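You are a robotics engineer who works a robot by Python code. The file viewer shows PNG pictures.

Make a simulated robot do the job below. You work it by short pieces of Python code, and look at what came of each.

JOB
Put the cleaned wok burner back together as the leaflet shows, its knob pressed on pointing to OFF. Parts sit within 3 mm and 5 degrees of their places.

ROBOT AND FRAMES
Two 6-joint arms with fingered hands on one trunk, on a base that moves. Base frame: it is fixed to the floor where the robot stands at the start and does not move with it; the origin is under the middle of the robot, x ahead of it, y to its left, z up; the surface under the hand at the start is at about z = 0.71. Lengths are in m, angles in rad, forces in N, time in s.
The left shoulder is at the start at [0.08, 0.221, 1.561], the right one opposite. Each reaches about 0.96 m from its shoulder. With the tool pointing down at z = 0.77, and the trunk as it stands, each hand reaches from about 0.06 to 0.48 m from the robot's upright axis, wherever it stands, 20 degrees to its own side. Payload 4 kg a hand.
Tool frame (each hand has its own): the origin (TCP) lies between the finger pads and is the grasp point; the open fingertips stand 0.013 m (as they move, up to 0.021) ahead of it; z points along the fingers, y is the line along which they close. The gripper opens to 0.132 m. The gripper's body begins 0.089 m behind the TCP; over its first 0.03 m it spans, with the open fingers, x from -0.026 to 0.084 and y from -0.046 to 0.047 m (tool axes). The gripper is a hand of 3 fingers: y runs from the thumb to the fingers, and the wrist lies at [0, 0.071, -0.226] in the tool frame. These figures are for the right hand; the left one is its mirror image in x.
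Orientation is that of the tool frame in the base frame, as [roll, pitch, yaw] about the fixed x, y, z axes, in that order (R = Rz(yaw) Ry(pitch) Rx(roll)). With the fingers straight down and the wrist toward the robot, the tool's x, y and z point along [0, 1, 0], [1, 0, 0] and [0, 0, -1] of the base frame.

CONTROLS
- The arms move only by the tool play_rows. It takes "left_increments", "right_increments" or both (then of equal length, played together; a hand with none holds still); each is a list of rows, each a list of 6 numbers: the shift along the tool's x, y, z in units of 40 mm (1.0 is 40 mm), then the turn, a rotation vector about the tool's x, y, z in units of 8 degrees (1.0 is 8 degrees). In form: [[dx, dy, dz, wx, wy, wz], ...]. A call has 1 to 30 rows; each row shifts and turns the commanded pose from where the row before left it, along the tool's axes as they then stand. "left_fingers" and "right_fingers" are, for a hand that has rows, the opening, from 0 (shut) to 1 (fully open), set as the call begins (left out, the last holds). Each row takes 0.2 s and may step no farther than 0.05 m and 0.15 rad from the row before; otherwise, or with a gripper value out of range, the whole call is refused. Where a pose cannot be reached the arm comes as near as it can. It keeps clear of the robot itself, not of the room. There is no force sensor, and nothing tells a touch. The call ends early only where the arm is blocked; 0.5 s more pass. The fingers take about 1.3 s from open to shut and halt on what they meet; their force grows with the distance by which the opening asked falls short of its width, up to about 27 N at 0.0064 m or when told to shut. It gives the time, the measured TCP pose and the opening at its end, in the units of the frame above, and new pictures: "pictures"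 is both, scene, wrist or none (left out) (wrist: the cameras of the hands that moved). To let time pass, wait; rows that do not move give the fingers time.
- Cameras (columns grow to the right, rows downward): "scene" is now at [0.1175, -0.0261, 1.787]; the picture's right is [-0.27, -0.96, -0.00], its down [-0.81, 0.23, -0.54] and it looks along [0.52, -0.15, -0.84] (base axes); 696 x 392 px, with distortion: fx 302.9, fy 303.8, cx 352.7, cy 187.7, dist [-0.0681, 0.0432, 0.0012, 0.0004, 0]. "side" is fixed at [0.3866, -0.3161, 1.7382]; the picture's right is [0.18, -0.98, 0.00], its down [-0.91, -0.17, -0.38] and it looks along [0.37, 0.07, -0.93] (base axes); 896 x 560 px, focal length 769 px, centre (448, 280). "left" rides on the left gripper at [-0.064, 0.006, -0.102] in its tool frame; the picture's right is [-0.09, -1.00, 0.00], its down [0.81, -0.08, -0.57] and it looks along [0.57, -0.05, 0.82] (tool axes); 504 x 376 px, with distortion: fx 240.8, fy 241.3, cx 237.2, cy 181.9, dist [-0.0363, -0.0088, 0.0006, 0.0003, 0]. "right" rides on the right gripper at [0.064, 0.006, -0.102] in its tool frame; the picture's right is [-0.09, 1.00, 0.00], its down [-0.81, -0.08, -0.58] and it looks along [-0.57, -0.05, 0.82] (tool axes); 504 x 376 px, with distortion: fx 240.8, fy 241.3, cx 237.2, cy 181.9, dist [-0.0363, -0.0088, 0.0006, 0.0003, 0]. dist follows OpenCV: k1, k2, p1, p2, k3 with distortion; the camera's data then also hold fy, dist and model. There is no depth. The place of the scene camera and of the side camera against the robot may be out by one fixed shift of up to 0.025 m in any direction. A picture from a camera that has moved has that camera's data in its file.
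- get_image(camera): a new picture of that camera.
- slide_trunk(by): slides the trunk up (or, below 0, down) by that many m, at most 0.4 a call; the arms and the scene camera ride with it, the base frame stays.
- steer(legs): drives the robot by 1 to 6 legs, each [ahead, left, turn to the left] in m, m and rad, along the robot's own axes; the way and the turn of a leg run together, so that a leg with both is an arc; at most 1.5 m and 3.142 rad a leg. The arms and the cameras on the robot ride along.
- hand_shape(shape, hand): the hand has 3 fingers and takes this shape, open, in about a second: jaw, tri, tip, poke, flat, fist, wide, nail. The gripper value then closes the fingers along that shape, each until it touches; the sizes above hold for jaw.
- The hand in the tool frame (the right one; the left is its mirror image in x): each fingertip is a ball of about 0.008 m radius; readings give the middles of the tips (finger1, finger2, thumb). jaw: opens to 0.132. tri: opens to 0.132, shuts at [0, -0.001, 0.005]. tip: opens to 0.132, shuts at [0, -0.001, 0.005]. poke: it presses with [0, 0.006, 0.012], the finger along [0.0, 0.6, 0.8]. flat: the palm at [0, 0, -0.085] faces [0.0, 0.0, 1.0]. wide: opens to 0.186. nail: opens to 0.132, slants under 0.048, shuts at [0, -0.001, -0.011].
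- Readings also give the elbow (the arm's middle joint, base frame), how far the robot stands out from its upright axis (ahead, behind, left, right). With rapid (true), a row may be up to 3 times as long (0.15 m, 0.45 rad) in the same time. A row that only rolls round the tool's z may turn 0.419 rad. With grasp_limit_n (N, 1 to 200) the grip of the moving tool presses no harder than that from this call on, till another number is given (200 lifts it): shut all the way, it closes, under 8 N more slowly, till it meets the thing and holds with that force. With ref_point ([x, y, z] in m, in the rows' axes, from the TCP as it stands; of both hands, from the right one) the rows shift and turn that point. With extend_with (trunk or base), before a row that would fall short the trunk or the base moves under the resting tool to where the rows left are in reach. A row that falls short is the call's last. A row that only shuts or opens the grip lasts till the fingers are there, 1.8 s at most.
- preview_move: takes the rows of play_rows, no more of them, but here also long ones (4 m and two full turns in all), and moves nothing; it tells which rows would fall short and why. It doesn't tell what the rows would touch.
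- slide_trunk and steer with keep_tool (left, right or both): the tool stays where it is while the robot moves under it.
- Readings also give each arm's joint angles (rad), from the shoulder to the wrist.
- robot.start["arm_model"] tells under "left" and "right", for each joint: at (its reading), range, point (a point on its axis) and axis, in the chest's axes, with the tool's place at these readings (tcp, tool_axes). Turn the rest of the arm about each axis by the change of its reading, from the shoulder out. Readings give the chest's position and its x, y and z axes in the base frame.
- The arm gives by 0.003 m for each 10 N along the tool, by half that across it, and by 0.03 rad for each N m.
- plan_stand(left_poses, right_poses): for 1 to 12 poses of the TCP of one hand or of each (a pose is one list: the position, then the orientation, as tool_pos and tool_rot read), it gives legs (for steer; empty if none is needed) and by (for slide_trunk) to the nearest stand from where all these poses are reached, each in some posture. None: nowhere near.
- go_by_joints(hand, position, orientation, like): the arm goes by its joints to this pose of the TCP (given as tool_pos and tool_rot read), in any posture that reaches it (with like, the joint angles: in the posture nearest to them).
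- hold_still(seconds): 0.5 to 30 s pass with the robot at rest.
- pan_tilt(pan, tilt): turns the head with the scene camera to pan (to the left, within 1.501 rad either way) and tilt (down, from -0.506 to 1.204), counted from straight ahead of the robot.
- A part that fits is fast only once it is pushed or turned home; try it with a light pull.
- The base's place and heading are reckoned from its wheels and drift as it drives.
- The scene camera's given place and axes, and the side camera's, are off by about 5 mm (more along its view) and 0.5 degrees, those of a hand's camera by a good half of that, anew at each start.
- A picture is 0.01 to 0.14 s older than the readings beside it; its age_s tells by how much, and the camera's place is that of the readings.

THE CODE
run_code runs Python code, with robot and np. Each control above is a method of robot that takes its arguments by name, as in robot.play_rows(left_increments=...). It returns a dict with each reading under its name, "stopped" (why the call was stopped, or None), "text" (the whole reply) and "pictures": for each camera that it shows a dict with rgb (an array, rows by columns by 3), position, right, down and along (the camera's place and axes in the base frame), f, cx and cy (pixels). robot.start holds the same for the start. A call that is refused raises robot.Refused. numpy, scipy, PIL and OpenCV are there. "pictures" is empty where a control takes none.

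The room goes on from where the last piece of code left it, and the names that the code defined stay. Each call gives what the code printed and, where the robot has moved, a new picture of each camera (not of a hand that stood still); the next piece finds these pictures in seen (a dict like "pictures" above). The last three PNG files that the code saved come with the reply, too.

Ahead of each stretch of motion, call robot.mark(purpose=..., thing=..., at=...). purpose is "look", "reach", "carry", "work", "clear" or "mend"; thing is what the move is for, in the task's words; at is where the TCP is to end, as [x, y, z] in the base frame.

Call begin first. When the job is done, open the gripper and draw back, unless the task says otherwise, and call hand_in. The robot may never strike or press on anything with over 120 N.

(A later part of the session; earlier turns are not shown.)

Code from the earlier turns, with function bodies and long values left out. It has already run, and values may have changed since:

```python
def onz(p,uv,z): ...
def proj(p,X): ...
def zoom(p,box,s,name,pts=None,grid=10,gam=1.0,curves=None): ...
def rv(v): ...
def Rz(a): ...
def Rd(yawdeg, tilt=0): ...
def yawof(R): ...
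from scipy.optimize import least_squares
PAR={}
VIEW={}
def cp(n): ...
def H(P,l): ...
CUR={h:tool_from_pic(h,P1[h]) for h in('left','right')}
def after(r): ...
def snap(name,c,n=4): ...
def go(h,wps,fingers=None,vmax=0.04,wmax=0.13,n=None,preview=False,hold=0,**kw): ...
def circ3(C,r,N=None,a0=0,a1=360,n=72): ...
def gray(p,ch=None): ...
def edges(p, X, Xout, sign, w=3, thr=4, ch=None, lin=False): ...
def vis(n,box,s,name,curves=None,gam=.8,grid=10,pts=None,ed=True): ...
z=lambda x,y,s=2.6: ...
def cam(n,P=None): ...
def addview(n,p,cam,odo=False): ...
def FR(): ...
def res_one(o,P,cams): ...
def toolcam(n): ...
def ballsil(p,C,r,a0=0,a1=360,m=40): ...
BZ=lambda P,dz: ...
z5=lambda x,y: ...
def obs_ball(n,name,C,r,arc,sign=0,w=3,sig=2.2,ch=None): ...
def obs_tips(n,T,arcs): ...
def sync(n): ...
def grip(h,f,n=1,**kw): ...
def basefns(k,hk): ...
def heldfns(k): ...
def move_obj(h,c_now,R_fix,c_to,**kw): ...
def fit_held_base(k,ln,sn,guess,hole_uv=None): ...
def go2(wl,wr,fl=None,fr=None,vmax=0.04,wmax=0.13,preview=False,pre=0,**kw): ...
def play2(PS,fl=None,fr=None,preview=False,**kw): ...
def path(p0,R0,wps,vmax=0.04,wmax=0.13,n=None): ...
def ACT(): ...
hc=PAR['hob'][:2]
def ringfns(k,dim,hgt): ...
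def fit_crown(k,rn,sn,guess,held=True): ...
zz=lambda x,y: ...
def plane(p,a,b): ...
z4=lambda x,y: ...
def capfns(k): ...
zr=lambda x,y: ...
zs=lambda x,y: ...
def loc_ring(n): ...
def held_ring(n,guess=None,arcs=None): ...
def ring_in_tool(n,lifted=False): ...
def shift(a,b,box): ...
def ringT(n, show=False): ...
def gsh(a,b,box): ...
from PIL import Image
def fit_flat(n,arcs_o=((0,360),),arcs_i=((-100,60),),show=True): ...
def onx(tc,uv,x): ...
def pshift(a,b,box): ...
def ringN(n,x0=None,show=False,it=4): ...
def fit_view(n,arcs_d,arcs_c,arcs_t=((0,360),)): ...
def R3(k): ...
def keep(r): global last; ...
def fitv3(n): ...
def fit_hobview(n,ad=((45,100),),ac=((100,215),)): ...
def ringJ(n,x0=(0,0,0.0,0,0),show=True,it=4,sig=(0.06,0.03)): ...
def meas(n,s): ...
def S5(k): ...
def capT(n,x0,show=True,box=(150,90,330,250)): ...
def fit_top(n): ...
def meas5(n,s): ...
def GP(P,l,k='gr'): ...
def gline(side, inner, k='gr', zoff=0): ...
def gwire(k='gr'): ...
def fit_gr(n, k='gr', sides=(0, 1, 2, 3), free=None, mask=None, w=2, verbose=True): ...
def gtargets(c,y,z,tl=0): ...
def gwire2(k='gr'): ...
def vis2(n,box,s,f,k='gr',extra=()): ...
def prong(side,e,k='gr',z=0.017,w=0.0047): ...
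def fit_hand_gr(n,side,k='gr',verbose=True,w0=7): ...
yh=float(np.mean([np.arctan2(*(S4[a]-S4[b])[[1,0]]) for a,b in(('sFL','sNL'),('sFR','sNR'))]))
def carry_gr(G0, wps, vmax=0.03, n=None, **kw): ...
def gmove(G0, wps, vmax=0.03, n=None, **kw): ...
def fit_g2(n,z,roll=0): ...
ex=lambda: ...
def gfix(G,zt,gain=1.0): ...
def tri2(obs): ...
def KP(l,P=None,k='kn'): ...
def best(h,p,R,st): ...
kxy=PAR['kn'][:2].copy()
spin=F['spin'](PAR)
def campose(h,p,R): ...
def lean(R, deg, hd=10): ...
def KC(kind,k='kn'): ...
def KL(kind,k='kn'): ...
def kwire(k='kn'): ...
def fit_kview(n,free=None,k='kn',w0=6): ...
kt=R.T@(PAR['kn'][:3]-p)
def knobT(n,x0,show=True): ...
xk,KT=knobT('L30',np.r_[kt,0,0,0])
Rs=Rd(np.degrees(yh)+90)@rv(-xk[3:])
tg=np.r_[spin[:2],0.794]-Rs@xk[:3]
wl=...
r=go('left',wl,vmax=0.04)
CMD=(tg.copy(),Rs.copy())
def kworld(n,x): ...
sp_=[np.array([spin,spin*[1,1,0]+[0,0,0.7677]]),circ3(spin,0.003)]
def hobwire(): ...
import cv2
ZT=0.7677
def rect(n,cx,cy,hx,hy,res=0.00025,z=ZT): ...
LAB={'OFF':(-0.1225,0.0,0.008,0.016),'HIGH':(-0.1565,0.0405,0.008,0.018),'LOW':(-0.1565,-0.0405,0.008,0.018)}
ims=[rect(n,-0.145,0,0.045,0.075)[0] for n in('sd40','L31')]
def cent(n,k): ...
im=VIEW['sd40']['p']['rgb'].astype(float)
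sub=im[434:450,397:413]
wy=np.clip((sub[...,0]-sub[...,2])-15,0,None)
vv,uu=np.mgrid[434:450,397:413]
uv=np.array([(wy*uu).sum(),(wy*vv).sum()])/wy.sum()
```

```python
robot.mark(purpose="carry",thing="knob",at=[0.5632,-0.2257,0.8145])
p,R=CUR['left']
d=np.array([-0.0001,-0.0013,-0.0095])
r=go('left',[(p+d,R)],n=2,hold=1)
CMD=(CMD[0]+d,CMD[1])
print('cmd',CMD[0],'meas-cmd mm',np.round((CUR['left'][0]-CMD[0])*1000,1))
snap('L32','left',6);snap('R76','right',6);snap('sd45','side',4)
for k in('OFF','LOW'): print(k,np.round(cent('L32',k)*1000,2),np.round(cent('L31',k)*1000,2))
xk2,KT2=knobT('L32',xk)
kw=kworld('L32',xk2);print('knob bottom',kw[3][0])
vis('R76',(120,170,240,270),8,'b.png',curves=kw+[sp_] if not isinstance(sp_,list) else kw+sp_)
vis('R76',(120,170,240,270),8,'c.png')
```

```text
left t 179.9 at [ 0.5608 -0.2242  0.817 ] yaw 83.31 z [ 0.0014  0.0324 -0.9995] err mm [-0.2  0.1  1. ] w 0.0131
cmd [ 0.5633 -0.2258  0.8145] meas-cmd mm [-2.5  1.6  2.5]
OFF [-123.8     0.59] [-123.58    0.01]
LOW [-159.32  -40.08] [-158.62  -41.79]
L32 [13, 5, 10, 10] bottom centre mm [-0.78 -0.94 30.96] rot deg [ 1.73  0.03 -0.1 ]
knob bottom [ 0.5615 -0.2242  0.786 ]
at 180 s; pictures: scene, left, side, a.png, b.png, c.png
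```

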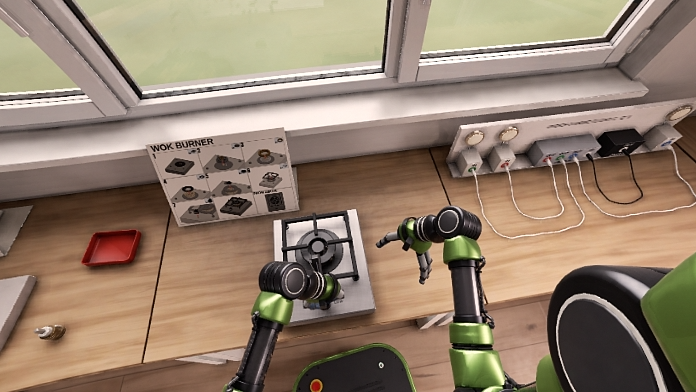

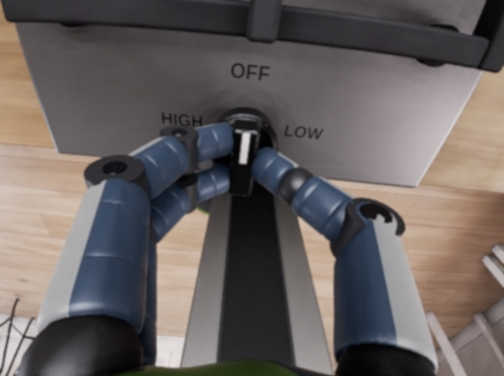

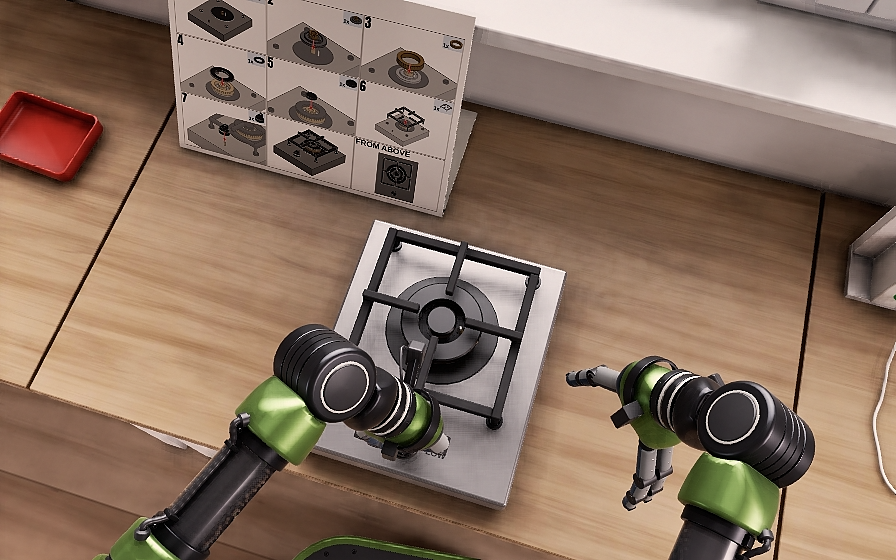

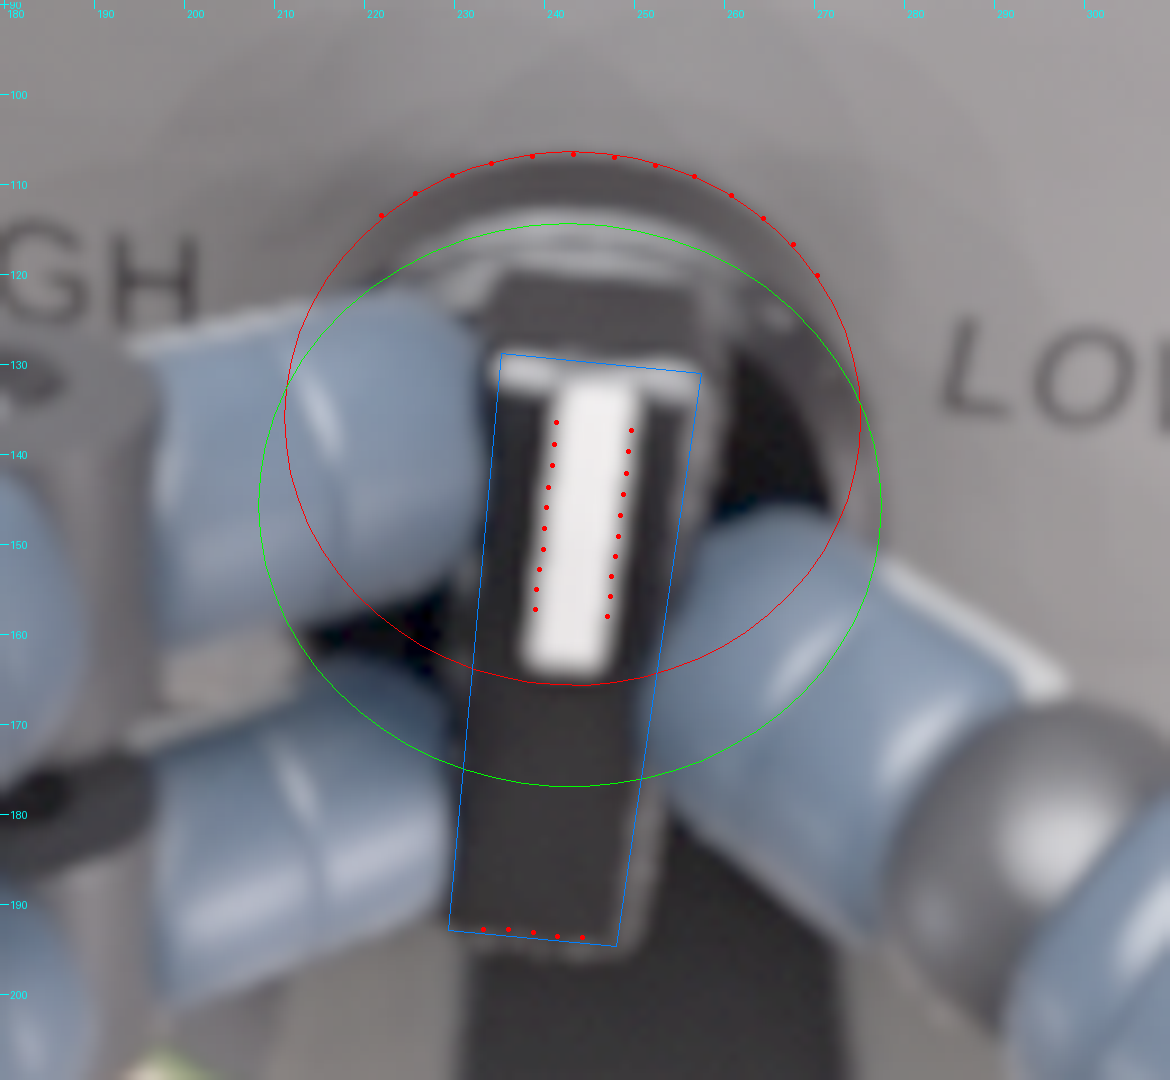

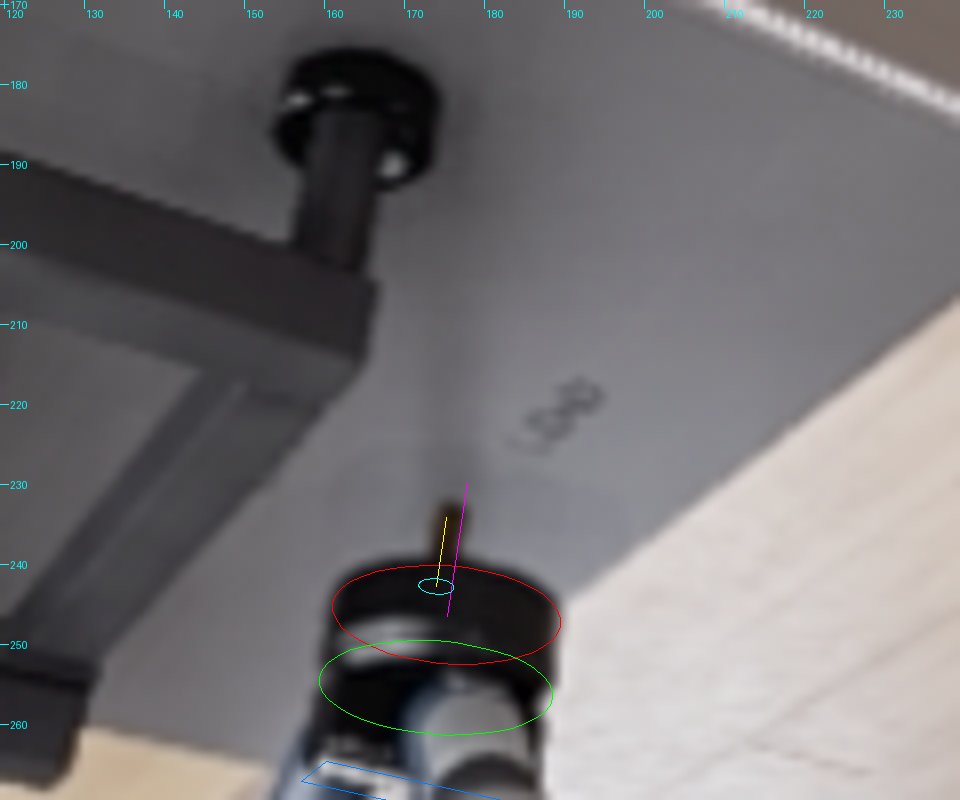

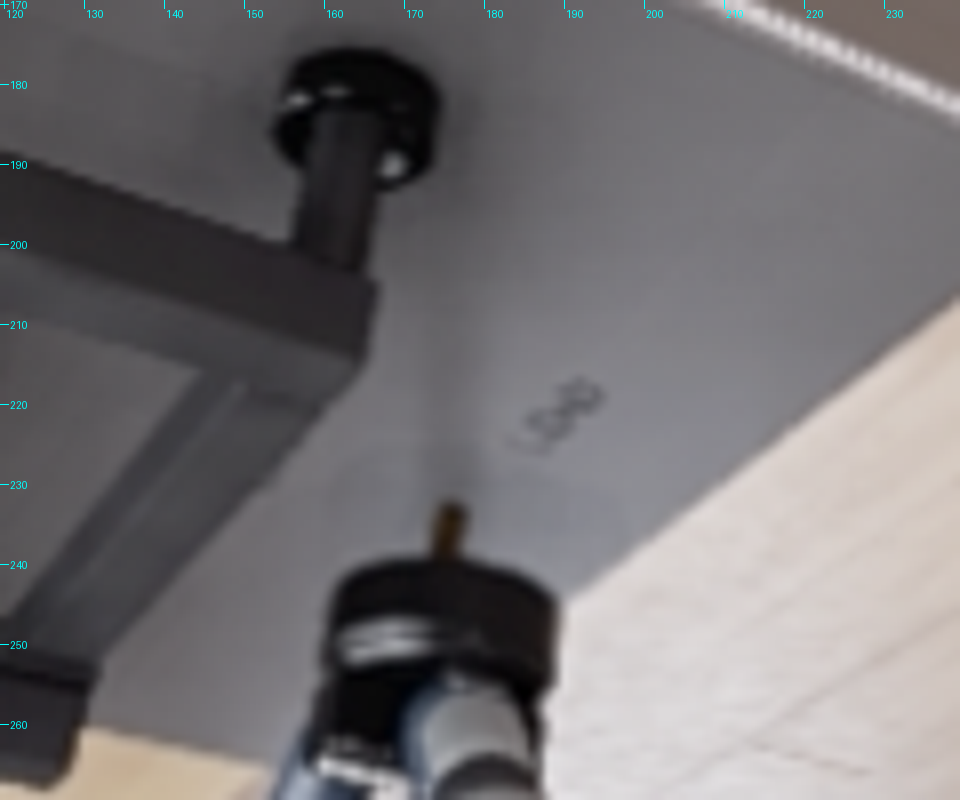

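```python
from PIL import Image
cands=[]
for n in VIEW:
    try:
        p=cp(n);uv=proj(p,np.array([[spin[0],spin[1],0.775]]))[0];H_,W_=p['rgb'].shape[:2]
        dd=np.array([spin[0],spin[1],0.775])-np.array(p['position'])
        if 0<uv[0]<W_ and 0<uv[1]<H_ and dd@np.array(p['along'])>0 and n[0] in'LR': cands.append((n,round(float(np.linalg.norm(dd)),3),np.round(uv).astype(int).tolist()))
    except Exception as e: pass
print(cands)
ims=[]
for n in('sd40','L30','L31','L32'):
    im,X,Y=rect(n,-0.15,0,0.05,0.065,res=0.0002)
    im=np.clip((im/np.percentile(im,90))**1.0*200,0,255).astype(np.uint8);im=cv2.cvtColor(im,cv2.COLOR_GRAY2RGB)
    for k,(a,b) in dict(OFF=(-123.6,.5),HIGH=(-157.6,41.3),LOW=(-157.7,-40.4),S=(-156.7,-.2)).items():
        r_=int(round((-0.10-a/1000)/0.0002));c_=int(round((0.065-b/1000)/0.0002));cv2.drawMarker(im,(c_,r_),(255,0,0),cv2.MARKER_CROSS,14,1)
    cv2.putText(im,n,(5,20),0,.7,(0,255,255),2);ims.append(im)
Image.fromarray(np.vstack([np.hstack(ims[:2]),np.hstack(ims[2:])])).save('a.png')
```

```text
[('L1', 0.416, [398, 138]), ('L2', 0.373, [423, 158]), ('L3', 0.36, [412, 167]), ('L4', 0.287, [364, 203]), ('L10', 0.265, [342, 235]), ('L11', 0.256, [347, 247]), ('L12', 0.249, [353, 261]), ('L13', 0.243, [360, 270]), ('L14', 0.242, [360, 272]), ('L15', 0.431, [272, 309]), ('R2', 0.46, [251, 301]), ('R3', 0.462, [250, 300]), ('R4', 0.464, [482, 350]), ('R7', 0.264, [312, 260]), ('R8', 0.252, [318, 282]), ('R9', 0.249, [321, 291]), ('R10', 0.248, [320, 292]), ('R15', 0.264, [311, 259]), ('R27', 0.261, [315, 263]), ('R44', 0.269, [351, 266]), ('R44b', 0.269, [351, 266]), ('R45', 0.345, [389, 279]), ('R46', 0.333, [396, 320]), ('R47', 0.33, [399, 323]), ('R48', 0.33, [399, 323]), ('R49', 0.252, [355, 260]), ('R50', 0.249, [360, 260]), ('R51', 0.246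, [360, 263]), ('R52', 0.247, [362, 267]), ('R60', 0.251, [355, 259]), ('R61', 0.251, [350, 268]), ('R62', 0.249, [356, 271]), ('R63', 0.247, [356, 272]), ('R64', 0.248, [355, 272]), ('R65', 0.351, [314, 175]), ('L16', 0.517, [265, 236]), ('R70', 0.311, [167, 286]), ('L21', 0.272, [326, 257]), ('R71', 0.309, [163, 293]), ('L22', 0.267, [324, 262]), ('R72', 0.304, [160, 302]), ('L23', 0.259, [326, 271]), ('R73', 0.304, [160, 304]), ('L24', 0.26, [327, 272]), ('R74', 0.357, [175, 239]), ('L31', 0.165, [245, 122]), ('R75', 0.357, [175, 239]), ('L32', 0.157, [243, 127]), ('R76', 0.357, [175, 239])]
code147:13: RuntimeWarning: invalid value encountered in divide
  im=np.clip((im/np.percentile(im,90))**1.0*200,0,255).astype(np.uint8);im=cv2.cvtColor(im,cv2.COLOR_GRAY2RGB)
code147:13: RuntimeWarning: invalid value encountered in cast
  im=np.clip((im/np.percentile(im,90))**1.0*200,0,255).astype(np.uint8);im=cv2.cvtColor(im,cv2.COLOR_GRAY2RGB)
at 180 s; pictures: a.png
```

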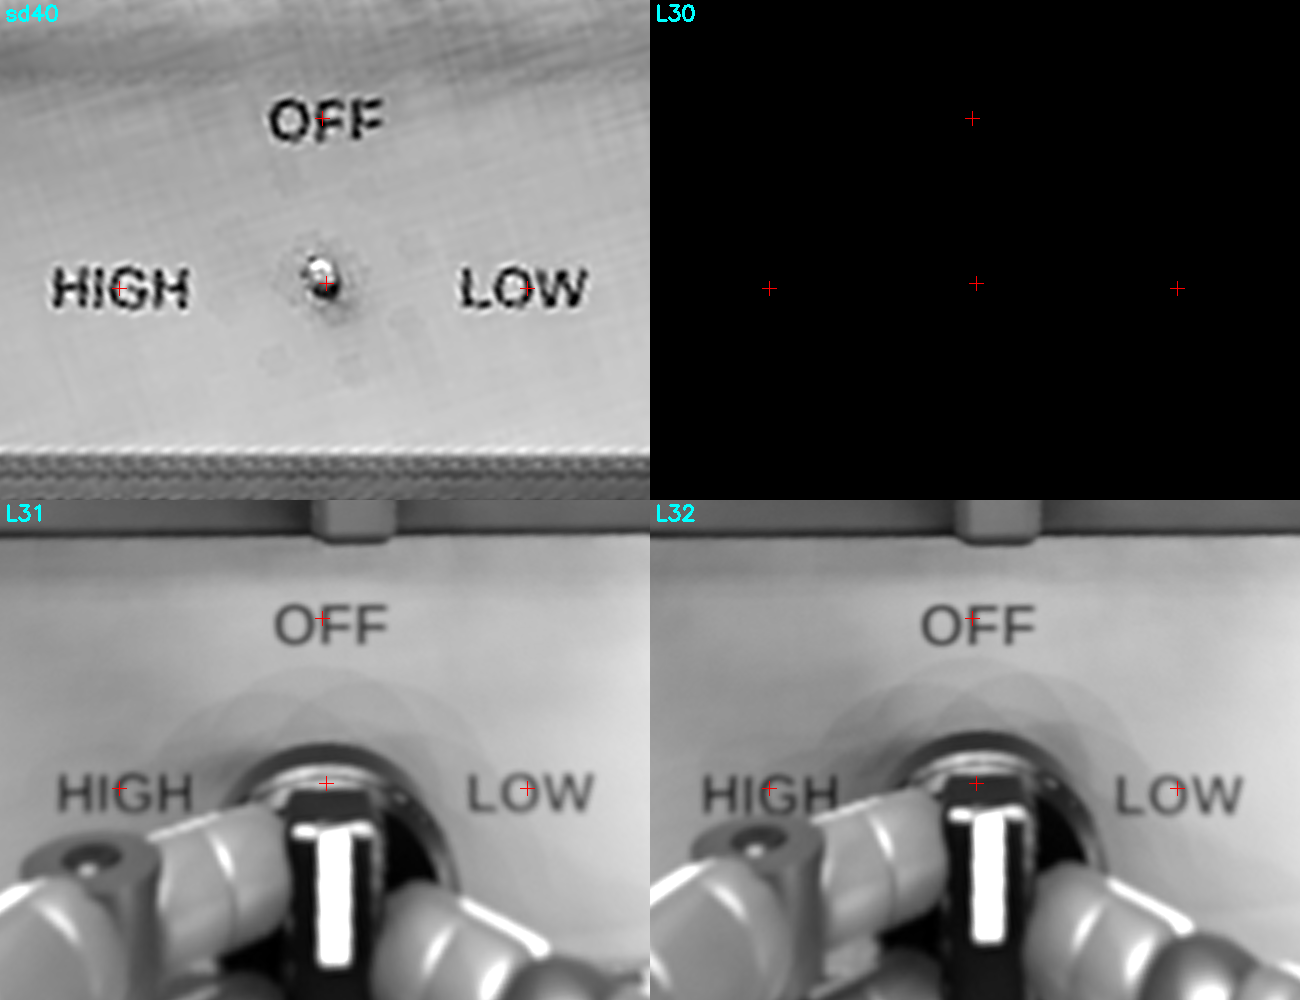

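```python
robot.mark(purpose="carry",thing="knob",at=[0.562,-0.2247,0.8135])
p,R=CUR['left']
d=np.array([0.0012,-0.0005,-0.0035])
r=go('left',[(p+d,R)],n=1,hold=1)
CMD=(CMD[0]+d,CMD[1])
print('cmd',CMD[0],'meas-cmd mm',np.round((CUR['left'][0]-CMD[0])*1000,1))
snap('L33','left',6);snap('R77','right',6)
xk2,KT2=knobT('L33',xk,show=False)
kw=kworld('L33',xk2);print('knob bottom',kw[3][0])
def labs(names):
    ims=[]
    for n in names:
        im,X,Y=rect(n,-0.15,0,0.05,0.065,res=0.0002)
        im=np.clip((im/np.percentile(im,90))**1.0*200,0,255).astype(np.uint8);im=cv2.cvtColor(im,cv2.COLOR_GRAY2RGB)
        for c_ in(189,461,268,383): cv2.line(im,(c_,80),(c_,330),(255,0,0),1)
        for r_ in(100,142,267,309): cv2.line(im,(40,r_),(610,r_),(255,0,0),1)
        cv2.putText(im,n,(5,20),0,.7,(0,255,255),2);ims.append(im)
    Image.fromarray(np.hstack(ims)).save('a.png')
labs(['sd40','L33'])
vis('R77',(145,215,205,270),16,'b.png',curves=kw)
vis('R77',(145,215,205,270),16,'c.png')
```

```text
left t 180.4 at [ 0.5622 -0.2245  0.8117] yaw 83.43 z [ 0.0051  0.0347 -0.9994] err mm [ 0.2  0.2 -1.8] w 0.0131
cmd [ 0.5645 -0.2263  0.811 ] meas-cmd mm [-2.4  1.8  0.7]
L33 [13, 5, 10, 10] bottom centre mm [-0.79 -0.92 30.99] rot deg [ 1.68  0.03 -0.1 ]
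knob bottom [ 0.563  -0.2244  0.7807]
at 180 s; pictures: scene, side, a.png, b.png, c.png
```

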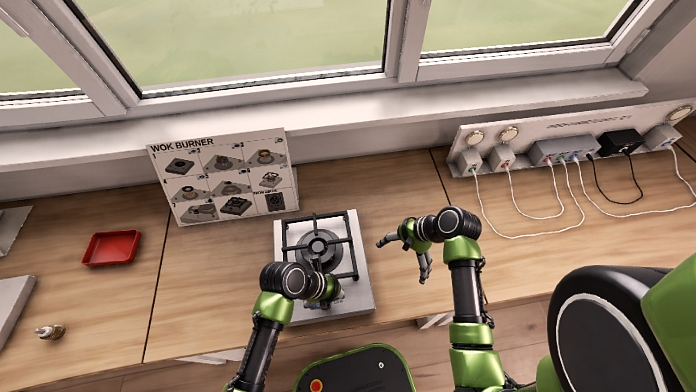

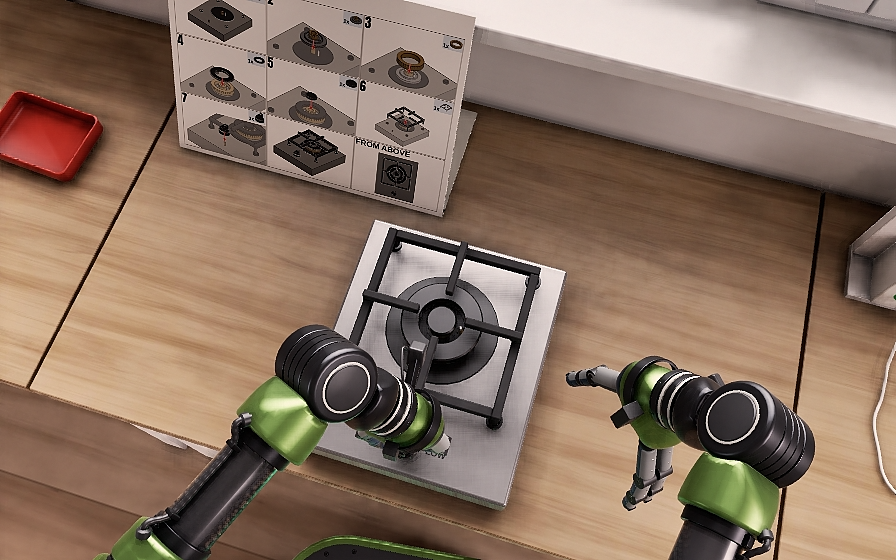

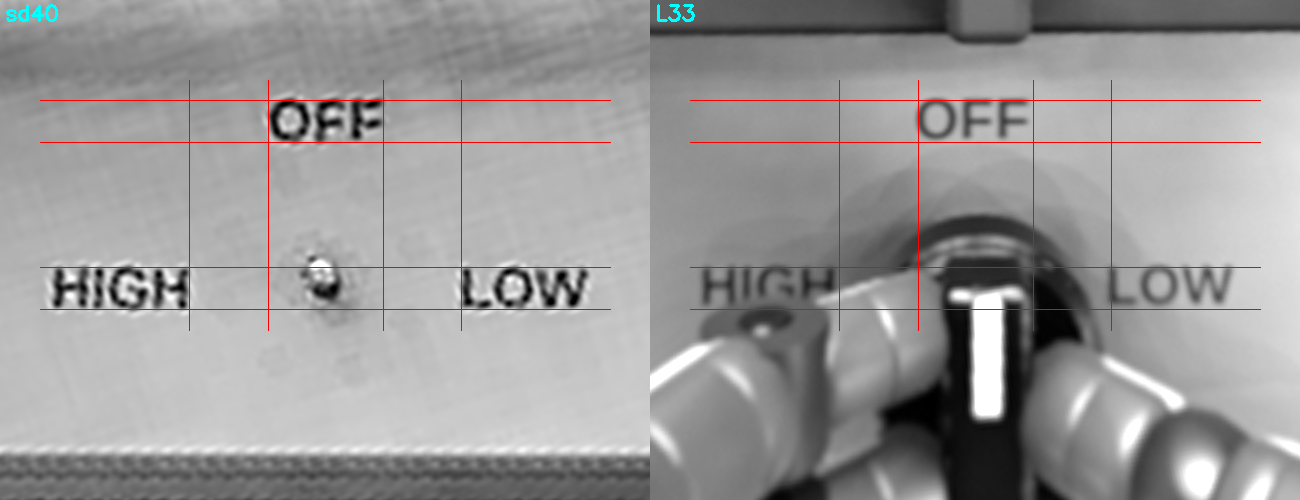

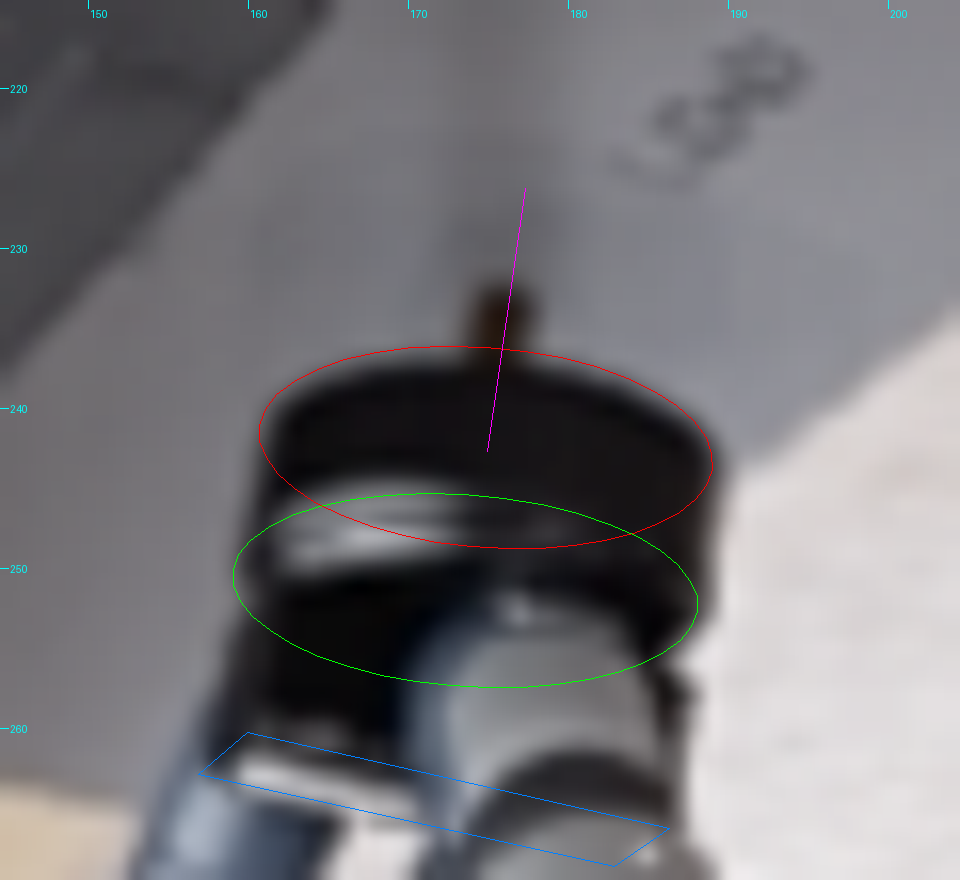

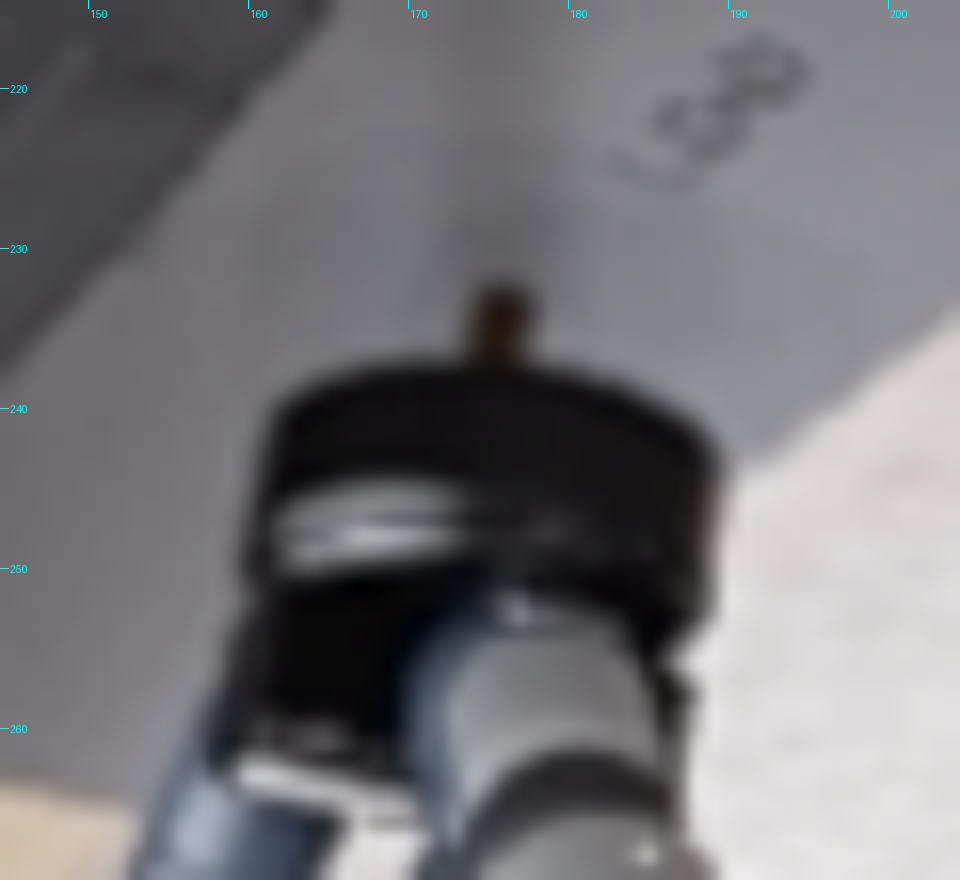

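```python
from scipy.optimize import least_squares
from scipy.ndimage import map_coordinates,gaussian_filter
def lab_patch(k):
    return dict(OFF=(-0.1242,0,0.007,0.015),LOW=(-0.1576,-0.040,0.007,0.0155),HIGH=(-0.1545,0.041,0.0045,0.016))[k]
def camfit(n,ref='sd40',keys=('OFF','LOW','HIGH'),srot=0.004):
    p0=cp(n);g=p0['rgb'].astype(float).mean(2);g=np.log(gaussian_filter(g,0.7)+3)
    T=[]
    for k in keys:
        im,X,Y=rect(ref,*lab_patch(k),res=0.0004)
        W=np.c_[hc+(Rz(yh)[:2,:2]@np.c_[X.ravel(),Y.ravel()].T).T,np.full(X.size,ZT)]
        T.append((np.log(gaussian_filter(im,0.8)+3).ravel(),W,np.c_[np.ones(X.size),(X-X.mean()).ravel()*100,(Y-Y.mean()).ravel()*100]))
    piv=CURV=VIEW[n]['tool'][0]
    def pose(x):
        p=dict(p0);R=rv(x[3:]);p['position']=piv+R@(np.array(p0['position'])-piv)+x[:3]
        for a in('right','down','along'):p[a]=R@np.array(p0[a])
        return p
    def f(x):
        p=pose(x);o=[]
        for t,W,A in T:
            uv=proj(p,W);s=map_coordinates(g,[uv[:,1],uv[:,0]],order=1)
            s=s-A@np.linalg.lstsq(A,s,rcond=None)[0];t=t-A@np.linalg.lstsq(A,t,rcond=None)[0]
            o.append((s/s.std()-t/t.std())*0.5)
        return np.r_[np.concatenate(o),x[3:]/srot,x[:3]/0.004]
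    s=least_squares(f,np.zeros(6),x_scale=1e-3,diff_step=None,loss='soft_l1');x=s.x
    p,R=VIEW[n]['tool'];return x,(p+x[:3],rv(x[3:])@R),s.cost
for n in('L31','L32','L33'):
    for keys in(('OFF','LOW','HIGH'),('OFF','LOW')):
        x,(p,R),c=camfit(n,keys=keys)
        kb=p+R@np.array([-0.00079,-0.00092,0.0305])
        print(n,keys,np.round(x[:3]*1000,2),np.round(np.degrees(x[3:]),2),'knob-spin mm',np.round((kb-spin)*1000,2),round(c))
print(pshift('R76','R77',(158,238,192,268)))
g=VIEW['R77']['p']['rgb'].astype(float).mean(2)
np.set_printoptions(linewidth=220)
for v in(233,234,235): print(v,np.round(g[v,170:182]).astype(int))
for v in(241,242,243): print(v,np.round(g[v,156:165]).astype(int))
for v in(243,244,245,246): print(v,np.round(g[v,185:194]).astype(int))
```

```text
L31 ('OFF', 'LOW', 'HIGH') [ 0.81  0.92 -0.88] [ 0.06  0.05 -0.13] knob-spin mm [-1.56  2.24 13.11] 208
L31 ('OFF', 'LOW') [ 0.8   1.02 -0.89] [-0.02  0.01 -0.17] knob-spin mm [-1.55  2.29 13.1 ] 149
L32 ('OFF', 'LOW', 'HIGH') [ 0.65  0.25 -2.  ] [ 0.12  0.04 -0.03] knob-spin mm [-2.11  0.38  3.49] 195
L32 ('OFF', 'LOW') [ 0.62  0.36 -2.14] [-0.02  0.01 -0.05] knob-spin mm [-2.12  0.42  3.35] 136
L33 ('OFF', 'LOW', 'HIGH') [-0.22 -0.64  0.77] [ 0.02  0.15 -0.09] knob-spin mm [-1.54 -0.78  0.93] 203
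L33 ('OFF', 'LOW') [-0.26 -0.56  0.77] [-0.05  0.02 -0.14] knob-spin mm [-1.52 -0.74  0.93] 136
[ 0.08 -2.26  0.99]
233 [ 97  94  92  86  63  34  26  37  66  93 100 106]
234 [ 98  97  96  84  52  21  13  25  58  96 104 107]
235 [101 101 100  81  44  18  14  31  68 104 109 110]
241 [ 98  99 100 102  99  68  25   6   6]
242 [ 98  99 101 103  93  55  18   7   7]
243 [100 100 102 104  86  43  13   7   8]
243 [ 11  11  10  17  52 110 143 150 165]
244 [ 11  12  12  17  49 111 167 185 197]
245 [ 11  13  13  20  58 130 195 211 212]
246 [ 12  12  14  24  70 151 209 213 211]
at 180 s; pictures: none, as the robot has not moved
```

```python
robot.mark(purpose="carry",thing="knob",at=[0.5635,-0.2241,0.8075])
p,R=CUR['left']
def drows(R,ds): return [list(R.T@np.array(d)/0.04)+[0,0,0] for d in ds]
ds=[(0.0014,0.0005,0),(0,0,-0.002),(0,0,-0.003),(0,0,0)]
r=after(robot.play_rows(left_increments=drows(CMD[1],ds),pictures='wrist'))
CMD=(CMD[0]+np.sum(ds,0),CMD[1])
print(r['time'],CUR['left'][0],'cmd',CMD[0],'meas-cmd mm',np.round((CUR['left'][0]-CMD[0])*1000,1),r['left_grip_width'])
def kmeas(nl,nr,prev):
    snap(nl,'left',6);snap(nr,'right',6)
    xk2,_=knobT(nl,xk,show=False)
    x,(p,R),c=camfit(nl,keys=('OFF','LOW'))
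    kb=p+R@(xk2[:3]-np.array([0,0,0.0005]));Rk=R@rv(xk2[3:])
    print('knob-spin mm',np.round((kb-spin)*1000,2),'above hob mm %.1f'%((kb[2]-ZT)*1000),'axis',np.round(Rk[:,2],3),'mark heading %.2f'%np.degrees(np.arctan2(-Rk[1,0],-Rk[0,0])))
    print('right shift',pshift(prev,nr,(158,234,192,262)))
    vis(nr,(145,212,205,267),16,'c.png');return xk2
xk2=kmeas('L34','R78','R77')
```

```text
181.4 [ 0.5642 -0.2237  0.8061] cmd [ 0.5659 -0.2258  0.806 ] meas-cmd mm [-1.7  2.1  0.1] 0.0132
L34 [14, 5, 10, 10] bottom centre mm [-0.85 -0.85 30.96] rot deg [ 1.34 -0.02  0.37]
knob-spin mm [-0.25  0.27 -5.48] above hob mm 7.8 axis [-0.     0.011 -1.   ] mark heading -7.09
right shift [-0.37 -4.5   0.96]
at 181 s; pictures: scene, left, side, c.png
```

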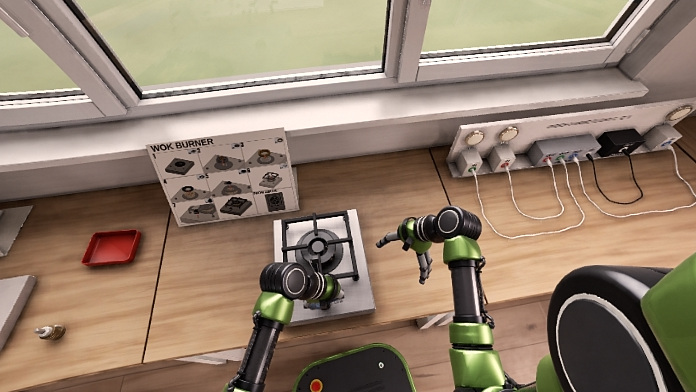

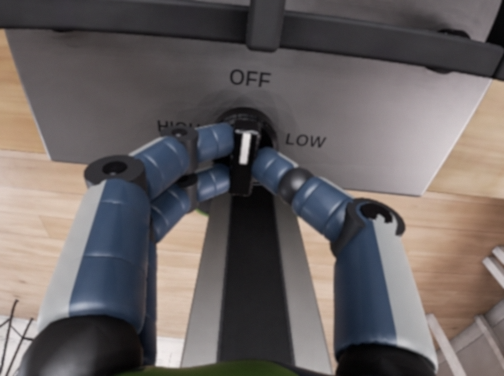

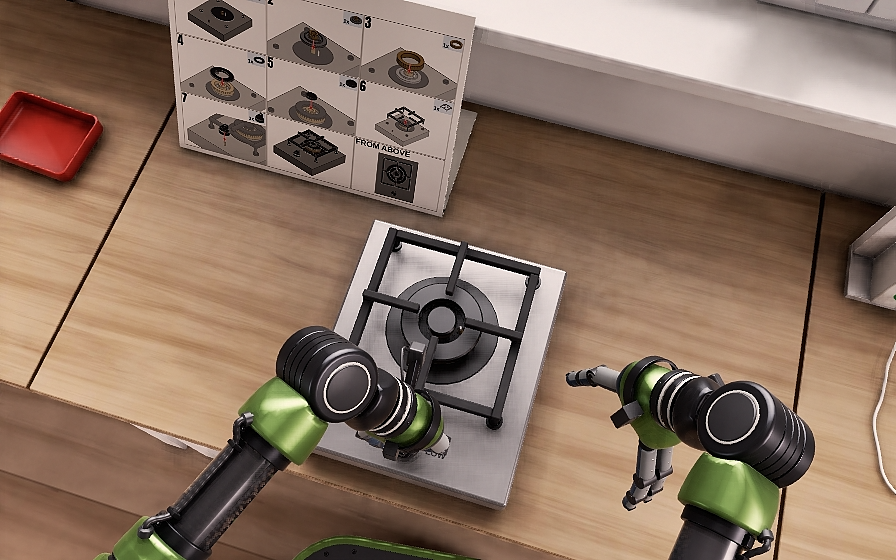

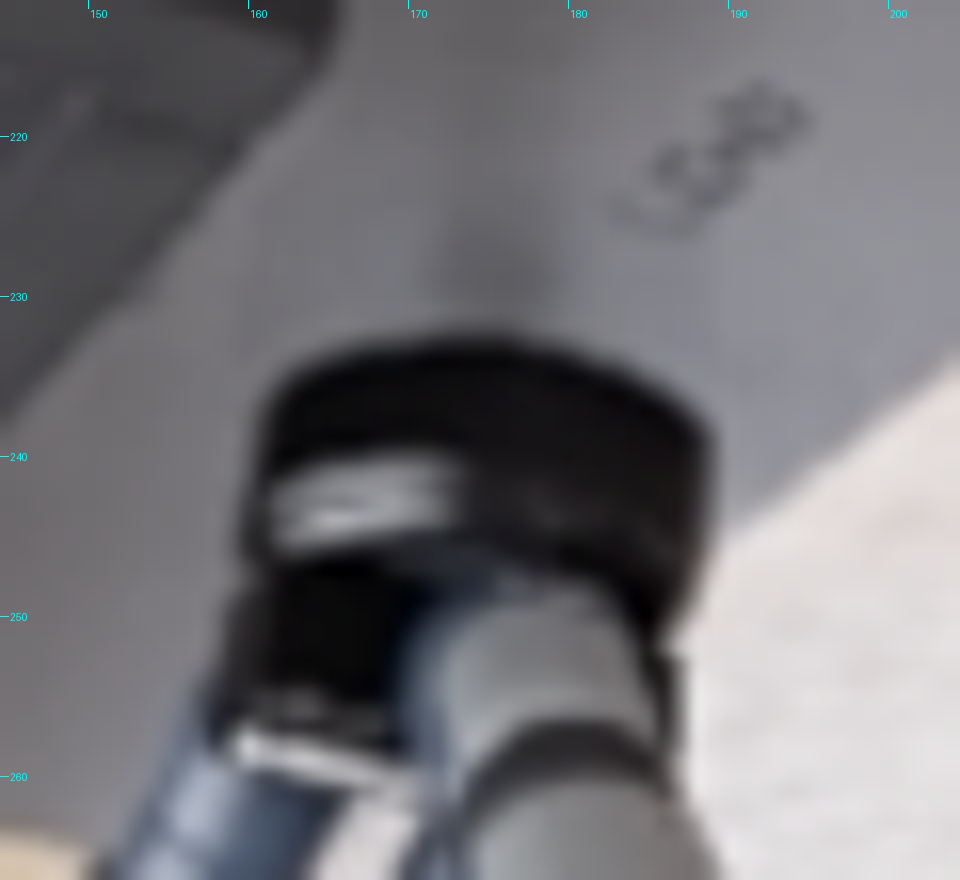

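```python
robot.mark(purpose="work",thing="knob",at=[0.5642,-0.2238,0.798])
ds=[(0,0,-0.003),(0,0,-0.003),(0,0,-0.003),(0,0,-0.003),(0,0,0)]
r=after(robot.play_rows(left_increments=drows(CMD[1],ds),pictures='wrist'))
CMD=(CMD[0]+np.sum(ds,0),CMD[1])
print(r['time'],CUR['left'][0],'cmd',CMD[0],'meas-cmd mm',np.round((CUR['left'][0]-CMD[0])*1000,1),r['left_grip_width'])
xk2=kmeas('L35','R79','R78')
knobT('L35',xk)
```

```text
182.7 [ 0.564  -0.2231  0.8004] cmd [ 0.5659 -0.2258  0.794 ] meas-cmd mm [-1.9  2.7  6.4] 0.0136
L35 [14, 5, 10, 10] bottom centre mm [-0.69 -0.43 30.47] rot deg [ 1.58 -0.11 -0.  ]
knob-spin mm [ -0.02   0.28 -11.32] above hob mm 2.0 axis [ 0.003  0.009 -1.   ] mark heading -6.71
right shift [-0.18 -4.89  0.97]
L35 [14, 5, 10, 10] bottom centre mm [-0.69 -0.43 30.47] rot deg [ 1.58 -0.11 -0.  ]
at 183 s; pictures: scene, left, side, c.png, a.png
```

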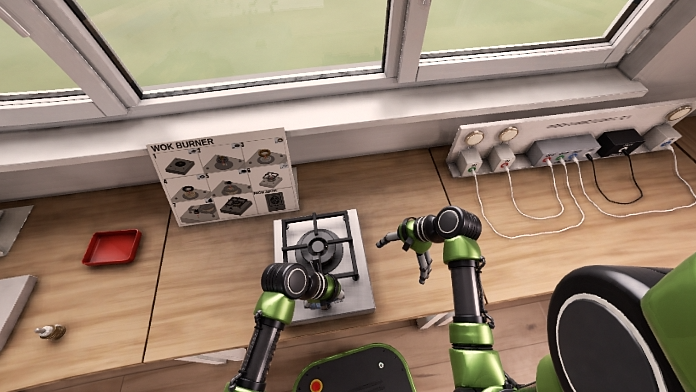

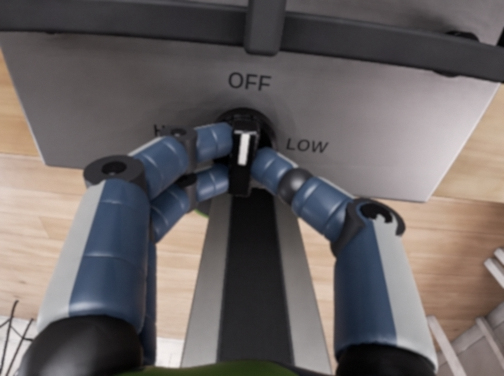

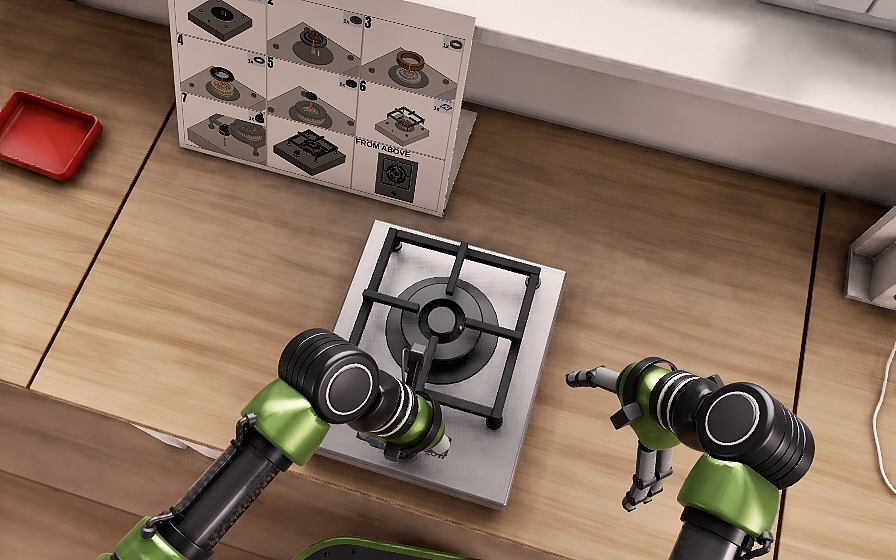

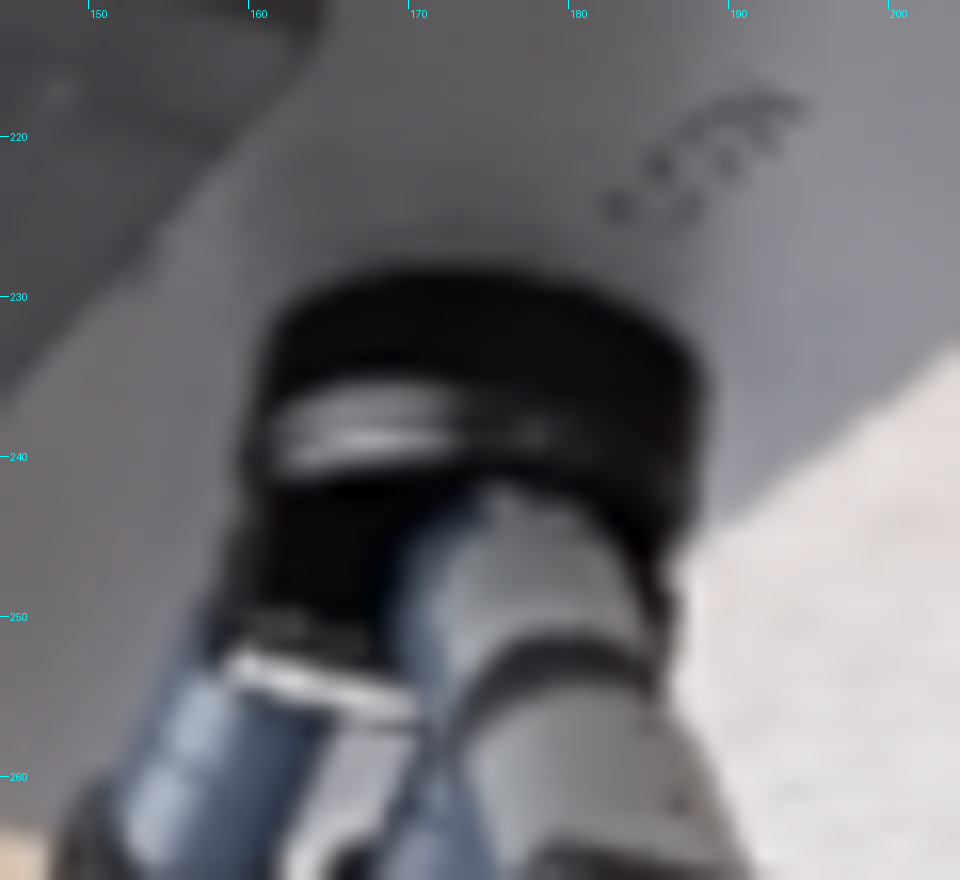

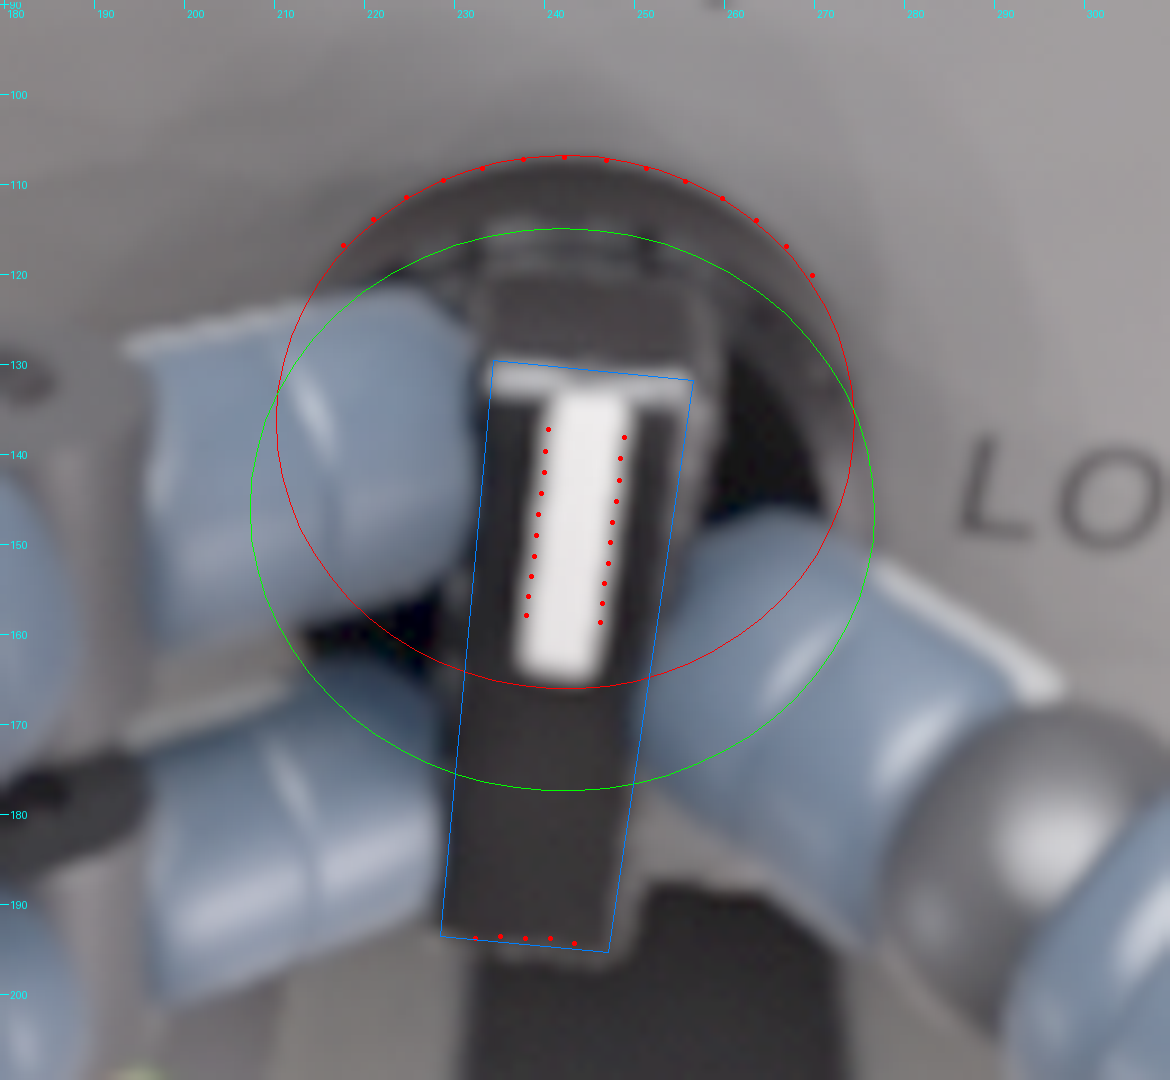

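```python
for a,b in(('R77','R78'),('R78','R79')):
    print(a,b,'foot',pshift(a,b,(150,172,180,200)),'edge',pshift(a,b,(120,185,170,225)),'knob',pshift(a,b,(158,228,190,246)))
    print(VIEW[a]['tool'][0],VIEW[b]['tool'][0])
t=np.radians(np.linspace(0,360,80))
circ=lambda z,r=0.0194:np.c_[spin[0]+r*np.cos(t),spin[1]+r*np.sin(t),0*t+z]
p=cp('R79');print('px per mm z',proj(p,circ(ZT+0.001,0)[:1])-proj(p,circ(ZT,0)[:1]))
g=VIEW['R79']['p']['rgb'].astype(float).mean(2)
for u in(173,175,177): print(u,np.round(g[222:233,u]).astype(int))
g=VIEW['R76']['p']['rgb'].astype(float).mean(2)
for u in(175,176): print('R76',u,np.round(g[228:242,u]).astype(int))
vis('R79',(145,212,205,267),16,'c.png',curves=[circ(ZT),circ(ZT,0.003),circ(ZT+0.015)],gam=.6)
vis('R76',(145,212,205,267),16,'b.png',curves=[circ(ZT),circ(ZT,0.003),circ(0.781,0.003)],gam=.6)
```

```text
R77 R78 foot [-0.03 -0.    0.99] edge [0.05 0.01 1.  ] knob [-0.26 -4.3   0.97]
[ 0.5987 -0.4571  0.8505] [ 0.5987 -0.4571  0.8505]
R78 R79 foot [-0.84 -0.78  0.93] edge [-0.92 -0.73  0.95] knob [-0.09 -4.7   0.94]
[ 0.5987 -0.4571  0.8505] [ 0.5977 -0.4569  0.8521]
px per mm z [[-0.0961  0.6326]]
173 [66 64 62 58 53 53 31  6  3  5  5]
175 [67 65 64 60 55 54 33  7  4  5  6]
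177 [69 66 65 62 57 54 37 13  4  6  7]
R76 175 [83 84 82 81 63 37 27 25 20 16 14 13 10 11]
R76 176 [83 82 80 79 58 26 14 18 18 20 22 18 10 11]
at 183 s; pictures: c.png, b.png
```

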